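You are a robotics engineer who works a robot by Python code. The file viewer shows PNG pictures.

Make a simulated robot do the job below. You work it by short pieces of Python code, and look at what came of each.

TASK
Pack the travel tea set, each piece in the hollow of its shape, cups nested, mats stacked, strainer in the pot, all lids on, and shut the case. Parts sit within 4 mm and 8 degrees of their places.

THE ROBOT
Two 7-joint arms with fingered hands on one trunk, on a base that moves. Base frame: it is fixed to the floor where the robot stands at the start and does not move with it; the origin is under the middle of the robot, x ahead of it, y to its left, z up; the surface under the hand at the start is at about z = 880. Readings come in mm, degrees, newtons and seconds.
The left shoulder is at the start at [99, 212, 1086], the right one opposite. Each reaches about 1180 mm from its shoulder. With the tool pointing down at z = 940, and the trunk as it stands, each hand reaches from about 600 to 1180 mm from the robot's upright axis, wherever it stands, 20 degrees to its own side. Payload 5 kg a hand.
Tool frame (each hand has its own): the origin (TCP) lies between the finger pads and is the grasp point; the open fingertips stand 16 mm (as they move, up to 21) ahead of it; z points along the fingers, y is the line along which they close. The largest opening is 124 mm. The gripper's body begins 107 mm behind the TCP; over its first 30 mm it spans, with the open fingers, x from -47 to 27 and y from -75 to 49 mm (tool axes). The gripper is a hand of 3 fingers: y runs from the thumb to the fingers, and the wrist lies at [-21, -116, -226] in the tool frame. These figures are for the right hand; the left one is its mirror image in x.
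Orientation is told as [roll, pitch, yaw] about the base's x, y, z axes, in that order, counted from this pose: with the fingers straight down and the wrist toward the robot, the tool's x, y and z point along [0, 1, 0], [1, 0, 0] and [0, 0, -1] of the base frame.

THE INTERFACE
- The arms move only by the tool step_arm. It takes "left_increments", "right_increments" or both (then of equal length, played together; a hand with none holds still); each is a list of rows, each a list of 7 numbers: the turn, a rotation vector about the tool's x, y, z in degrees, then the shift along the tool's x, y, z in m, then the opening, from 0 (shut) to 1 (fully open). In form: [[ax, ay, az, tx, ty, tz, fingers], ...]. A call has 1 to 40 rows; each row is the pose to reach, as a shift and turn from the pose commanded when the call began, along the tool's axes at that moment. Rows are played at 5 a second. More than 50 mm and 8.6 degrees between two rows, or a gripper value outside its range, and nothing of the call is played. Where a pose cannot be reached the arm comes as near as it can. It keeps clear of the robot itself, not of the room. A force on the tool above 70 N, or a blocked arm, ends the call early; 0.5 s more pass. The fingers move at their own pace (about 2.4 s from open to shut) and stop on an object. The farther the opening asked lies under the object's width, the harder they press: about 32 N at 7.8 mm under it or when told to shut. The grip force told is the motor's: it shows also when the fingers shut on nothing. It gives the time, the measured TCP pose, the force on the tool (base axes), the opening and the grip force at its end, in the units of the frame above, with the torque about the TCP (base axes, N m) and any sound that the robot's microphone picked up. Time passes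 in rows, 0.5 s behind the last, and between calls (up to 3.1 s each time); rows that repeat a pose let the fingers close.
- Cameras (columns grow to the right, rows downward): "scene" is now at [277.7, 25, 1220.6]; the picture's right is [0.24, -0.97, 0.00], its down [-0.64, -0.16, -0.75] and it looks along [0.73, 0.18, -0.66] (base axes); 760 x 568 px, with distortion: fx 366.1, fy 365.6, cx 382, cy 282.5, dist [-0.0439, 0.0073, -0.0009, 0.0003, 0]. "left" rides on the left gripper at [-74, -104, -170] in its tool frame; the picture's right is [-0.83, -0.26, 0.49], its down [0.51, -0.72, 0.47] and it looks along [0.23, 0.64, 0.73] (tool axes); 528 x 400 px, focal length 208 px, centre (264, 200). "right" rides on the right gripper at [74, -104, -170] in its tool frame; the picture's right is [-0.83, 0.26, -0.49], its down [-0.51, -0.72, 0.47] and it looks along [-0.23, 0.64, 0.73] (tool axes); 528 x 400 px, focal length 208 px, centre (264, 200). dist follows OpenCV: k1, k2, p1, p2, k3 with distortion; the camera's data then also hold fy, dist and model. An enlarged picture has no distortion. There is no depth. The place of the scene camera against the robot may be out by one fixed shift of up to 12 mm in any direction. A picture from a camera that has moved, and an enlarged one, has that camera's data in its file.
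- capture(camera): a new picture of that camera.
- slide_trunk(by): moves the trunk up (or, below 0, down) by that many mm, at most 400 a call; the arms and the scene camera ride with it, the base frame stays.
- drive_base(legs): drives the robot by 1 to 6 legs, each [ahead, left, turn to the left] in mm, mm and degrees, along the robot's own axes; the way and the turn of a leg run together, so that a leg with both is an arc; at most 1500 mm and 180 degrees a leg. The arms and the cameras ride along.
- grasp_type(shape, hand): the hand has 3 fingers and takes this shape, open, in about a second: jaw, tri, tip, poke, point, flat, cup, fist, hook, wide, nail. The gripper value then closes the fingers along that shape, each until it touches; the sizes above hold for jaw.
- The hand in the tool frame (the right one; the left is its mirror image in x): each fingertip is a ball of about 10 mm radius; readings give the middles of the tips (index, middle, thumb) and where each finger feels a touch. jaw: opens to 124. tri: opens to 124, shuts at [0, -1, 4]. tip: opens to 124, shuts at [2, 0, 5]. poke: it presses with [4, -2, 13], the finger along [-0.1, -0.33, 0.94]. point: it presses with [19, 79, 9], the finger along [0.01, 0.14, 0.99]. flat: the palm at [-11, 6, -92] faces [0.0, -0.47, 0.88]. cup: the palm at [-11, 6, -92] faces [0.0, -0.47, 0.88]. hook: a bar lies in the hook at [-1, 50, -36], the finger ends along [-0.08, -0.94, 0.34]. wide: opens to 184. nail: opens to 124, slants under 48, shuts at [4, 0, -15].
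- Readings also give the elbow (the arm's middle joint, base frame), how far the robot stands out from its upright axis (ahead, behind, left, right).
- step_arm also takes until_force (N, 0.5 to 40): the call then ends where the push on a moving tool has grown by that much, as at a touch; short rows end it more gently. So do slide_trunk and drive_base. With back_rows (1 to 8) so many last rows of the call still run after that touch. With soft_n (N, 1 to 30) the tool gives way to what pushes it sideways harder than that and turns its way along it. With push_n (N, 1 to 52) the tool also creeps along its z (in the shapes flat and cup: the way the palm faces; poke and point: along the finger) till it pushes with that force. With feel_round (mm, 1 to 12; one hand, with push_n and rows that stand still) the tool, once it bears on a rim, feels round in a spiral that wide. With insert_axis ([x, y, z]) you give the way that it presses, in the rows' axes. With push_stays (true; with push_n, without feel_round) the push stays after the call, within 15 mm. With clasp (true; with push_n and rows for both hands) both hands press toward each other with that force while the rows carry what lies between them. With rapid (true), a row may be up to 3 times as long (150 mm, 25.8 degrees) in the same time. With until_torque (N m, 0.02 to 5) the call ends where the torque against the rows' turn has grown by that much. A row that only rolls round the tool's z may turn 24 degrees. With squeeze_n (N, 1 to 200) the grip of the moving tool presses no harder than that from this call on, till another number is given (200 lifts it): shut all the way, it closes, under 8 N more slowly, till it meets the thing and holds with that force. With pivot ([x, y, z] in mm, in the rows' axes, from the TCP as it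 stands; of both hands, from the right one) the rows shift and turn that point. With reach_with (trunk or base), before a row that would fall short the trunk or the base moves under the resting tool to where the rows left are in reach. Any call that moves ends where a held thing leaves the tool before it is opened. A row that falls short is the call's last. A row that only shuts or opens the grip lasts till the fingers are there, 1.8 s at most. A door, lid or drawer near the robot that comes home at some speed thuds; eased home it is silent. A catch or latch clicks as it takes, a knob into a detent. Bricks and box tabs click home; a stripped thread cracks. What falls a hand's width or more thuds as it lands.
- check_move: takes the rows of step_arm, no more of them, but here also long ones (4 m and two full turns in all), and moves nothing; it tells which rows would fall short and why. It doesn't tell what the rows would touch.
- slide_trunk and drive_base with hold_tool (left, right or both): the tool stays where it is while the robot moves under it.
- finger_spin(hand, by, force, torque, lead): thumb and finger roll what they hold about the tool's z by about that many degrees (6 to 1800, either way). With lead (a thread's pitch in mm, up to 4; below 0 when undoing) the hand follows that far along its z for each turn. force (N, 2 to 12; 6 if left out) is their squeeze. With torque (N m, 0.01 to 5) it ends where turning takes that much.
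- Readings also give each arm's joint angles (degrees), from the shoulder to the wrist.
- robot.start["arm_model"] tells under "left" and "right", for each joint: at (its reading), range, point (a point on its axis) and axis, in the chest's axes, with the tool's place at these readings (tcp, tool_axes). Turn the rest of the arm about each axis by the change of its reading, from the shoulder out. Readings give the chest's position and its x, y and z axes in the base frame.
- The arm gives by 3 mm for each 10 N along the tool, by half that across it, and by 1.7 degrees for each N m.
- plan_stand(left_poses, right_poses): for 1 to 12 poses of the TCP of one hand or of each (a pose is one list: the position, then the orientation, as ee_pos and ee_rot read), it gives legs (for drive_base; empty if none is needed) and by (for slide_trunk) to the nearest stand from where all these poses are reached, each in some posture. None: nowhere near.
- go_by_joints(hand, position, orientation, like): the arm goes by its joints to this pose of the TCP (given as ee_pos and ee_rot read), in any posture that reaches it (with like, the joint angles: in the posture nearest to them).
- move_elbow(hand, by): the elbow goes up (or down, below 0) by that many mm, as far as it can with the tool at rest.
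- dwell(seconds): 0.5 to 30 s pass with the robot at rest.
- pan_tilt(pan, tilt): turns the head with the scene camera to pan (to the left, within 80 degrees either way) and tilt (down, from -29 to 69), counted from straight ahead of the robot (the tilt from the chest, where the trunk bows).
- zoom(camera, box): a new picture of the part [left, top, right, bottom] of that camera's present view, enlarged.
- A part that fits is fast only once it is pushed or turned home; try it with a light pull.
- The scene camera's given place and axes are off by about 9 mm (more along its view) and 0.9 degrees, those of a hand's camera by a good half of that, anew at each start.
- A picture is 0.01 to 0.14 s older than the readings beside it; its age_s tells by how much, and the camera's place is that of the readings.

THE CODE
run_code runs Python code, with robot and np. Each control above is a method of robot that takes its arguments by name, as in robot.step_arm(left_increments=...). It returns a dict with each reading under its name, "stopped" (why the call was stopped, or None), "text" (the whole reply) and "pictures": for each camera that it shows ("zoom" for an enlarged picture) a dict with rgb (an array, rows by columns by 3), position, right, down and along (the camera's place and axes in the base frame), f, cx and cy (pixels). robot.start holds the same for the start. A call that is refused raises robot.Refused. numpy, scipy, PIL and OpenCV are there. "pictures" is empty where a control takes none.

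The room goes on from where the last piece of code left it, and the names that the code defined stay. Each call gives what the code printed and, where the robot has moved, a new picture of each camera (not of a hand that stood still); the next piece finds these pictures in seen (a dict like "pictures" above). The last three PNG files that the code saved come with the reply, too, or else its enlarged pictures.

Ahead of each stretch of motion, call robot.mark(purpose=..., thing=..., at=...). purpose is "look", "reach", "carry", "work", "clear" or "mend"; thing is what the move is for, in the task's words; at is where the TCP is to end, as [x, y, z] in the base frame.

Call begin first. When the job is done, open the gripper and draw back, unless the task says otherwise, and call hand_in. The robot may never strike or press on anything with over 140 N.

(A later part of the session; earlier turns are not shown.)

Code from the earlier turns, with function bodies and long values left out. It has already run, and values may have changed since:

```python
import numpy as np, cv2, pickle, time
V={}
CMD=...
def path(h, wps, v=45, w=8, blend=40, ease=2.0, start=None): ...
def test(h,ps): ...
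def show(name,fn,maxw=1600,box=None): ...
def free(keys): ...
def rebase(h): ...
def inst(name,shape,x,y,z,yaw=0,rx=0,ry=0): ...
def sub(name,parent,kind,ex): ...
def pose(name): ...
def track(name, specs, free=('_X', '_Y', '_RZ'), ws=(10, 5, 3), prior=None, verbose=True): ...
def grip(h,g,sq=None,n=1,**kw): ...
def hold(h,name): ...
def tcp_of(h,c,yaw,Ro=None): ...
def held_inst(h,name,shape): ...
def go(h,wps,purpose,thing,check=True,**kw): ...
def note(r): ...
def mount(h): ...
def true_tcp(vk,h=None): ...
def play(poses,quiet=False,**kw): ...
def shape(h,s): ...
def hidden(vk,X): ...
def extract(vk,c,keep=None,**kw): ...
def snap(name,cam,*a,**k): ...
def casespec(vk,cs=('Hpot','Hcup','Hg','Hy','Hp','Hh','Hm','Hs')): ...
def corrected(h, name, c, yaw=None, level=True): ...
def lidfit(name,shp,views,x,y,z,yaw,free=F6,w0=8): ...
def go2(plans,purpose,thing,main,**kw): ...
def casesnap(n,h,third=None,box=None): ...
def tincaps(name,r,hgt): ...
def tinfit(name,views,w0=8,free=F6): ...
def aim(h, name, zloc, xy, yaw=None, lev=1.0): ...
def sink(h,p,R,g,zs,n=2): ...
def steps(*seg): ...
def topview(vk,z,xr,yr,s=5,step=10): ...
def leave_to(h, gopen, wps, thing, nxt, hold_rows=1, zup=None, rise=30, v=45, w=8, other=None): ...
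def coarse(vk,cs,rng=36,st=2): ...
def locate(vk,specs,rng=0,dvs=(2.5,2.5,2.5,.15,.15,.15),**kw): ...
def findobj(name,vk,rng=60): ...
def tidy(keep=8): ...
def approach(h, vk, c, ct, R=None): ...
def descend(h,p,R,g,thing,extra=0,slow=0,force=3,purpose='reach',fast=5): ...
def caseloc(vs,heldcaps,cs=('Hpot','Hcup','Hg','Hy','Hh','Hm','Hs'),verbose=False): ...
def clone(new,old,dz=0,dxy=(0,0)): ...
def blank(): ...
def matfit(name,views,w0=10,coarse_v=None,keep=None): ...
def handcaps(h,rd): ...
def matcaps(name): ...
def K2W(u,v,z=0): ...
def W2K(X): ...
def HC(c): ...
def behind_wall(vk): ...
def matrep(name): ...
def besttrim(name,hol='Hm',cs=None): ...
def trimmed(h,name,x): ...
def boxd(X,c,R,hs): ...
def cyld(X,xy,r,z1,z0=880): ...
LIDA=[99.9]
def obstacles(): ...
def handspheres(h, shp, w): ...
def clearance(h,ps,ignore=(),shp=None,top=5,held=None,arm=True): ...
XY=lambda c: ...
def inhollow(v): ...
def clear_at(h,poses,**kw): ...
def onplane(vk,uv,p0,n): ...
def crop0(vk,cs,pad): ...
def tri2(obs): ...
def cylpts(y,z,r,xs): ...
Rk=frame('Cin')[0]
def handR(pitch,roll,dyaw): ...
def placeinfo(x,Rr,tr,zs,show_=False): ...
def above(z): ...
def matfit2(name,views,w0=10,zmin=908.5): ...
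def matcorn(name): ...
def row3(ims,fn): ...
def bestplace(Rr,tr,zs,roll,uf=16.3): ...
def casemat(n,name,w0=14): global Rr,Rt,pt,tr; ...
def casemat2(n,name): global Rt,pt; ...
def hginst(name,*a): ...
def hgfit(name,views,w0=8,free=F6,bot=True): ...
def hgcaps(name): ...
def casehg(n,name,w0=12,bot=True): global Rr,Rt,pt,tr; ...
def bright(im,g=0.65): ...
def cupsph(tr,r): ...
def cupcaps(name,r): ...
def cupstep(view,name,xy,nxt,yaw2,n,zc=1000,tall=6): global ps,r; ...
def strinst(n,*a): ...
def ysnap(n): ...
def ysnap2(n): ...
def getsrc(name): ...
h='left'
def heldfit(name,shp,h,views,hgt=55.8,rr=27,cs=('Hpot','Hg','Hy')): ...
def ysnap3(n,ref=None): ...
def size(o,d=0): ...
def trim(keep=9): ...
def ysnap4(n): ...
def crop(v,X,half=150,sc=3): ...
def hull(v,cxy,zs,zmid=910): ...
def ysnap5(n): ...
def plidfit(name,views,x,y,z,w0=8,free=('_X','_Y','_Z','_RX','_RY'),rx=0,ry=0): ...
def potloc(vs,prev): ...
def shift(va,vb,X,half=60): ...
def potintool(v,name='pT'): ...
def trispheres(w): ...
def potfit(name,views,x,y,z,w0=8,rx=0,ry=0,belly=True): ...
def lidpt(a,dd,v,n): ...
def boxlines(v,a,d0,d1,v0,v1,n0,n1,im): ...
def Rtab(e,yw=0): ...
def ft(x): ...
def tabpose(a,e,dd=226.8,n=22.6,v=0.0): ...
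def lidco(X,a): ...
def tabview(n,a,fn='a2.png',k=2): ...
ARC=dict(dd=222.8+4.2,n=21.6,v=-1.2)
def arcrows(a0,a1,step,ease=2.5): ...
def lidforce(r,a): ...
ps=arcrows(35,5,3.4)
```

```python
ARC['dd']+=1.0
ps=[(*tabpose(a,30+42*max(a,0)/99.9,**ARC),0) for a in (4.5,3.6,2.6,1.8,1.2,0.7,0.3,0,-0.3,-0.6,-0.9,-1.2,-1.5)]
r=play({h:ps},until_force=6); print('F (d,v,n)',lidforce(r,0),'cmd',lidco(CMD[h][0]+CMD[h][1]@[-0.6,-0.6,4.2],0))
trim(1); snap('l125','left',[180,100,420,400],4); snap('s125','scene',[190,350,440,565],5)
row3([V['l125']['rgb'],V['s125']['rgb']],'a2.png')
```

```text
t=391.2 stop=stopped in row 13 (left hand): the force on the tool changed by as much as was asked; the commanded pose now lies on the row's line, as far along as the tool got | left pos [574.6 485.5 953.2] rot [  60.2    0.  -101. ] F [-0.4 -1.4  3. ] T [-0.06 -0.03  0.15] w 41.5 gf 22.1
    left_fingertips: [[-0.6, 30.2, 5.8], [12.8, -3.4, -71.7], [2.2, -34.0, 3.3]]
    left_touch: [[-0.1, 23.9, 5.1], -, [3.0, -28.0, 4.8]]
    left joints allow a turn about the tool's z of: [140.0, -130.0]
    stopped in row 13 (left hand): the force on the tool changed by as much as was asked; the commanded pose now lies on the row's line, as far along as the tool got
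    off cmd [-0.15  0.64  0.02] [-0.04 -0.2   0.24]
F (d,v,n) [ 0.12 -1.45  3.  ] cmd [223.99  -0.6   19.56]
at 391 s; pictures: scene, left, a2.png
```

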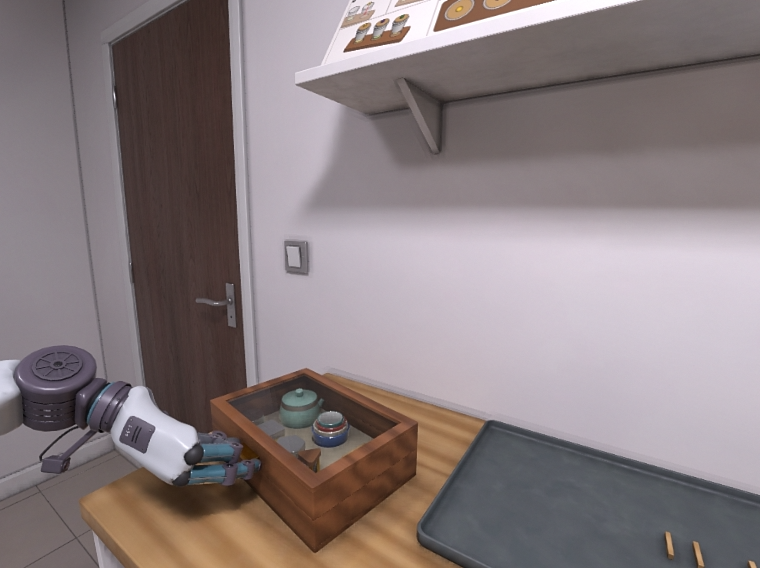

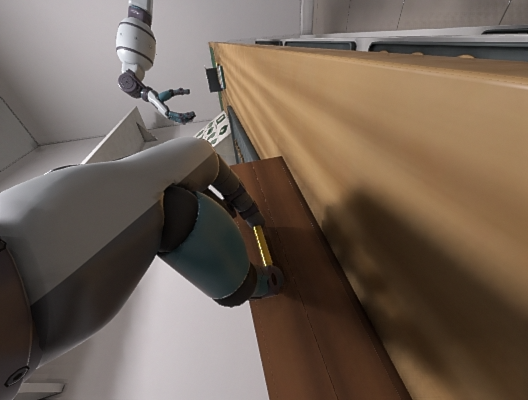

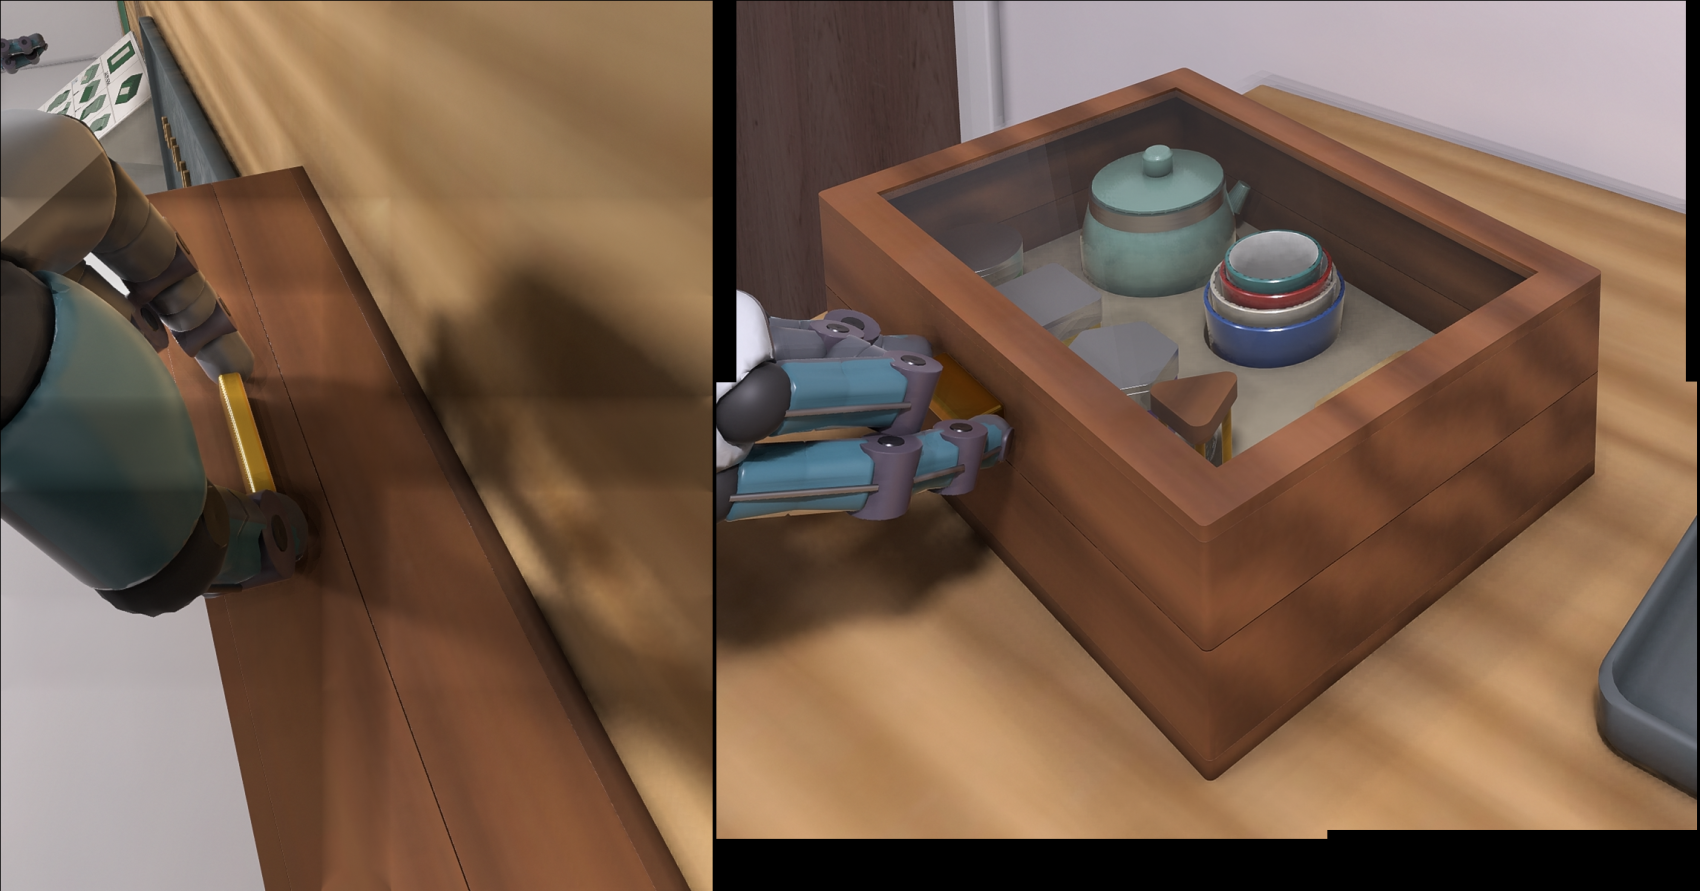

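```python
p0,R0_,_=CMD[h]; g=76/124; LIDA[0]=0
pre=[(p0+[0,0,1],R0_,g)]*2
pe=p0-R0_@[0,0,85]+[0,0,35]
ps=pre+path(h,[(p0-R0_@[0,0,35],R0_,g,15),(pe,R0_,g)],start=pre[-1],v=24,ease=2); print(len(ps),pe)
if test(h,ps):
    robot.mark(purpose='clear',thing='case lid',at=[float(a) for a in pe])
    r=play({h:ps})
trim(1); snap('s126','scene',[190,350,440,565],6); snap('l126','left',[130,60,430,400],4)
show('s126','a1.png'); show('l126','a2.png')
```

```text
9 [ 502.55  499.21 1030.68]
9 rows: every row is in reach
t=393.4 stop=None | left pos [ 501.4  500.9 1031.6] rot [  60.1    0.2 -101.1] F [-1.1  0.2  0.5] T [-0.01  0.01 -0.03] w 77.2 gf 0.2
    left_fingertips: [[0.1, 47.3, 5.6], [13.2, -3.8, -57.6], [-0.1, -48.6, 3.3]]
    left joints allow a turn about the tool's z of: [110.0, -110.0]
    off cmd [-1.15  1.69  0.92] [ 0.18 -0.14  0.14]
a1.png scale 1
a2.png scale 1
at 393 s; pictures: scene, left, a1.png, a2.png
```

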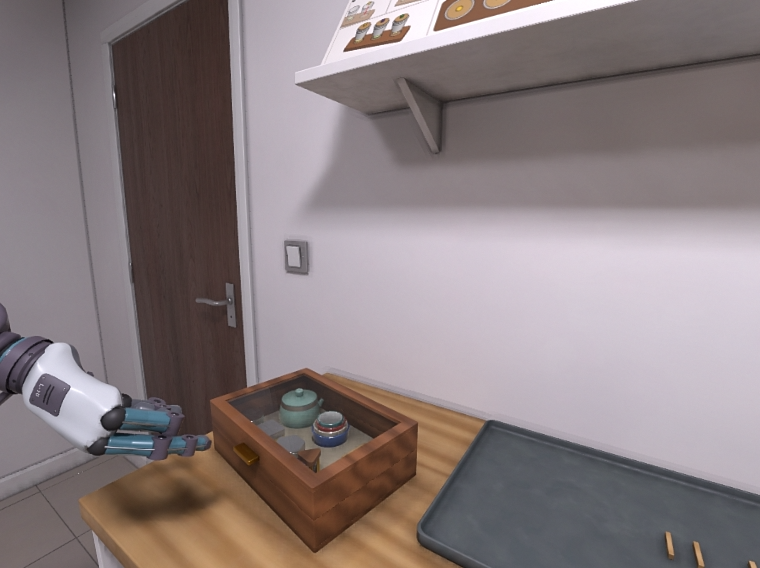

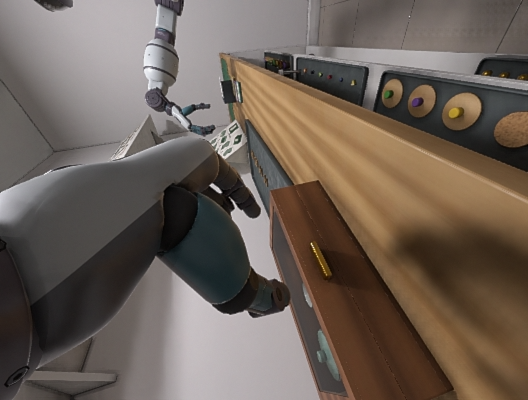

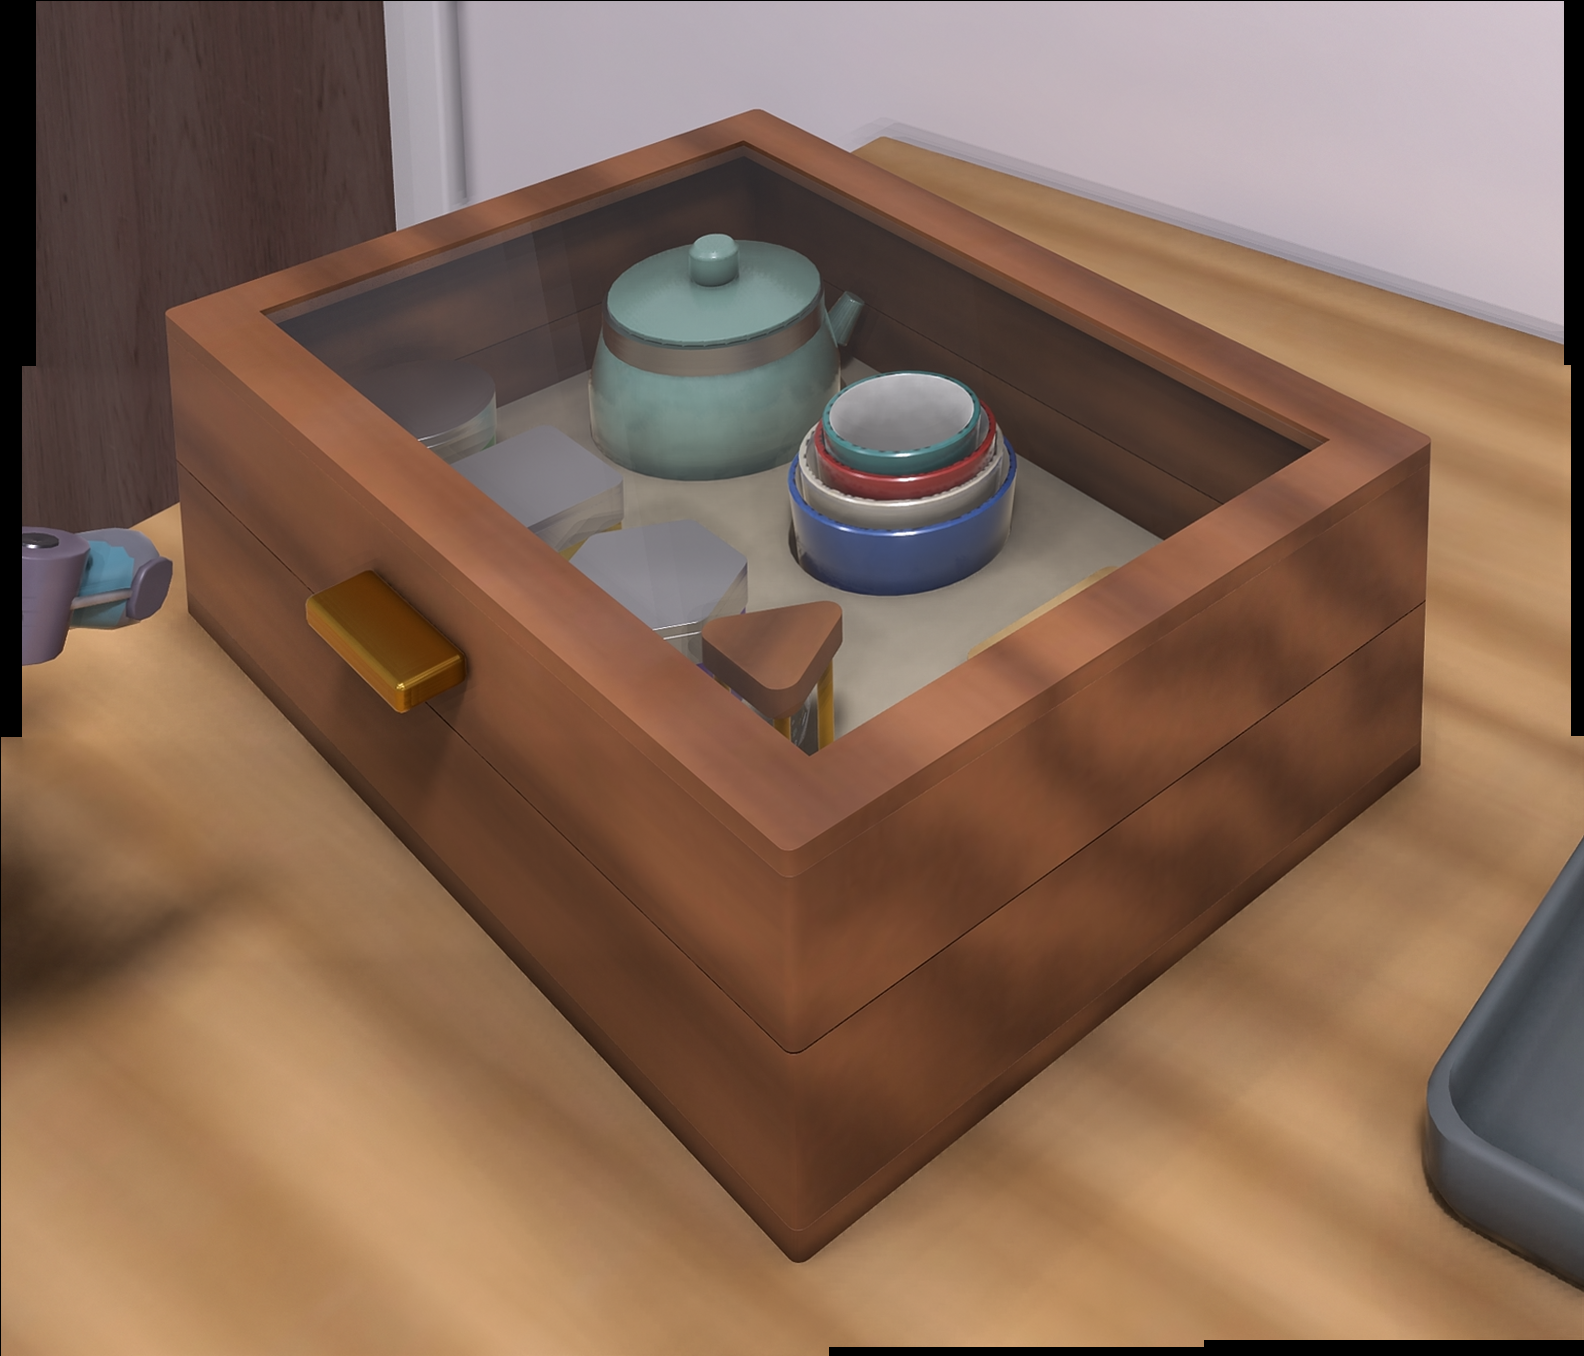

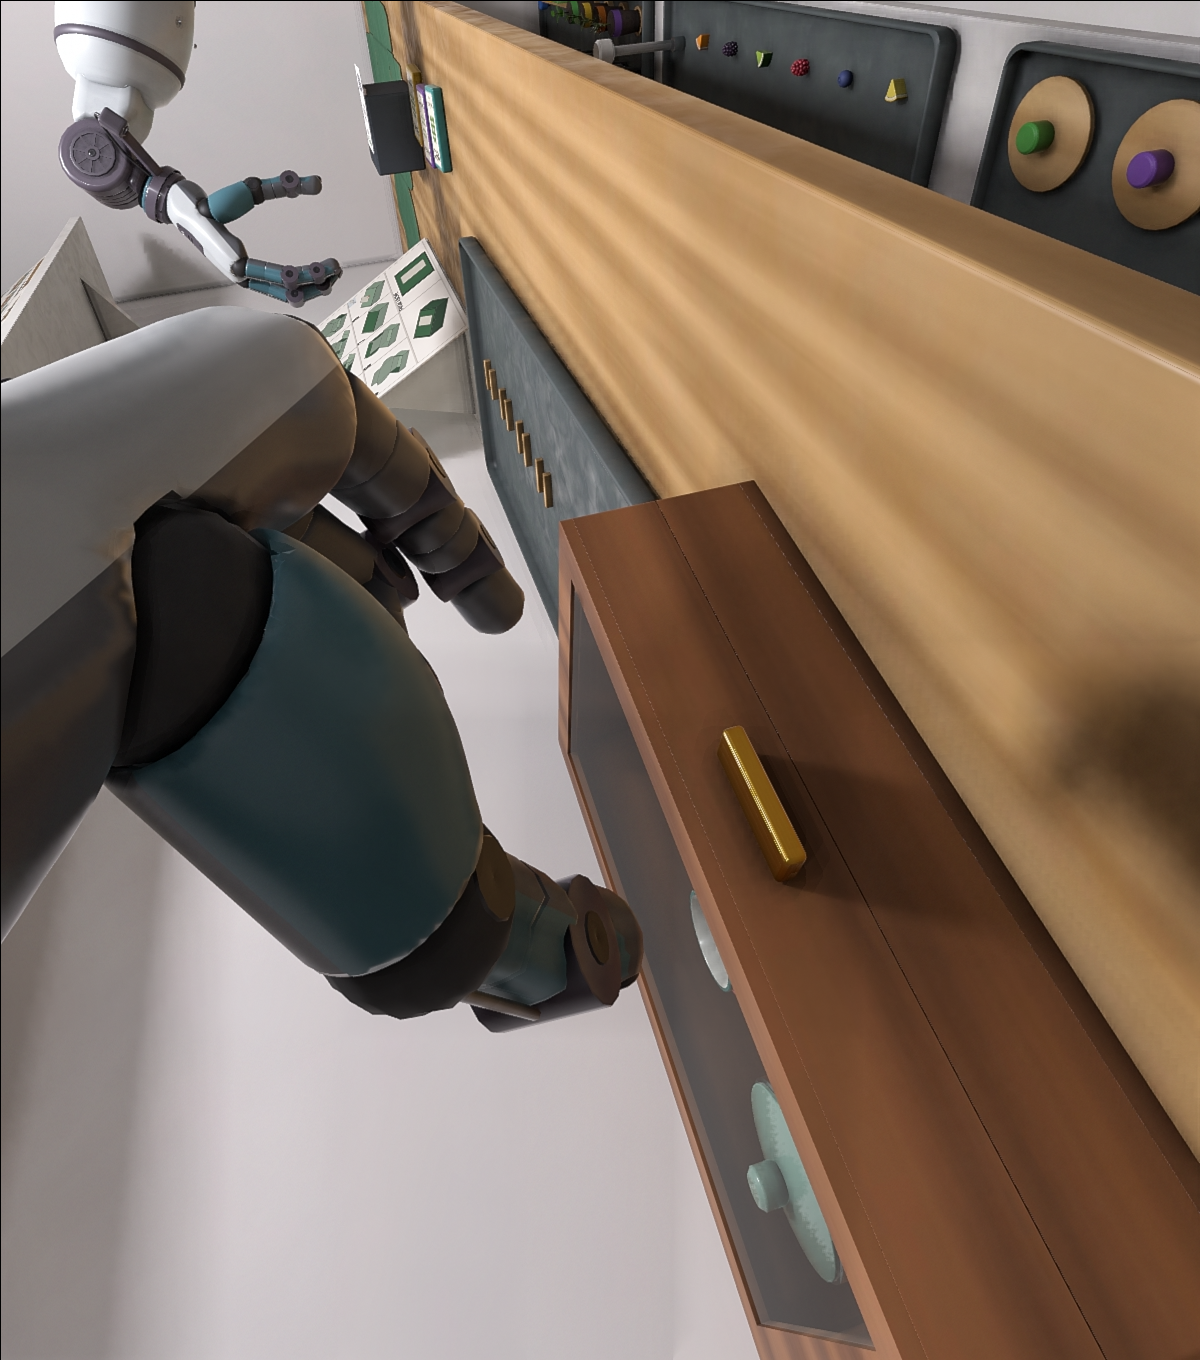

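Request:
hand_in()

```text
Handed in.
```

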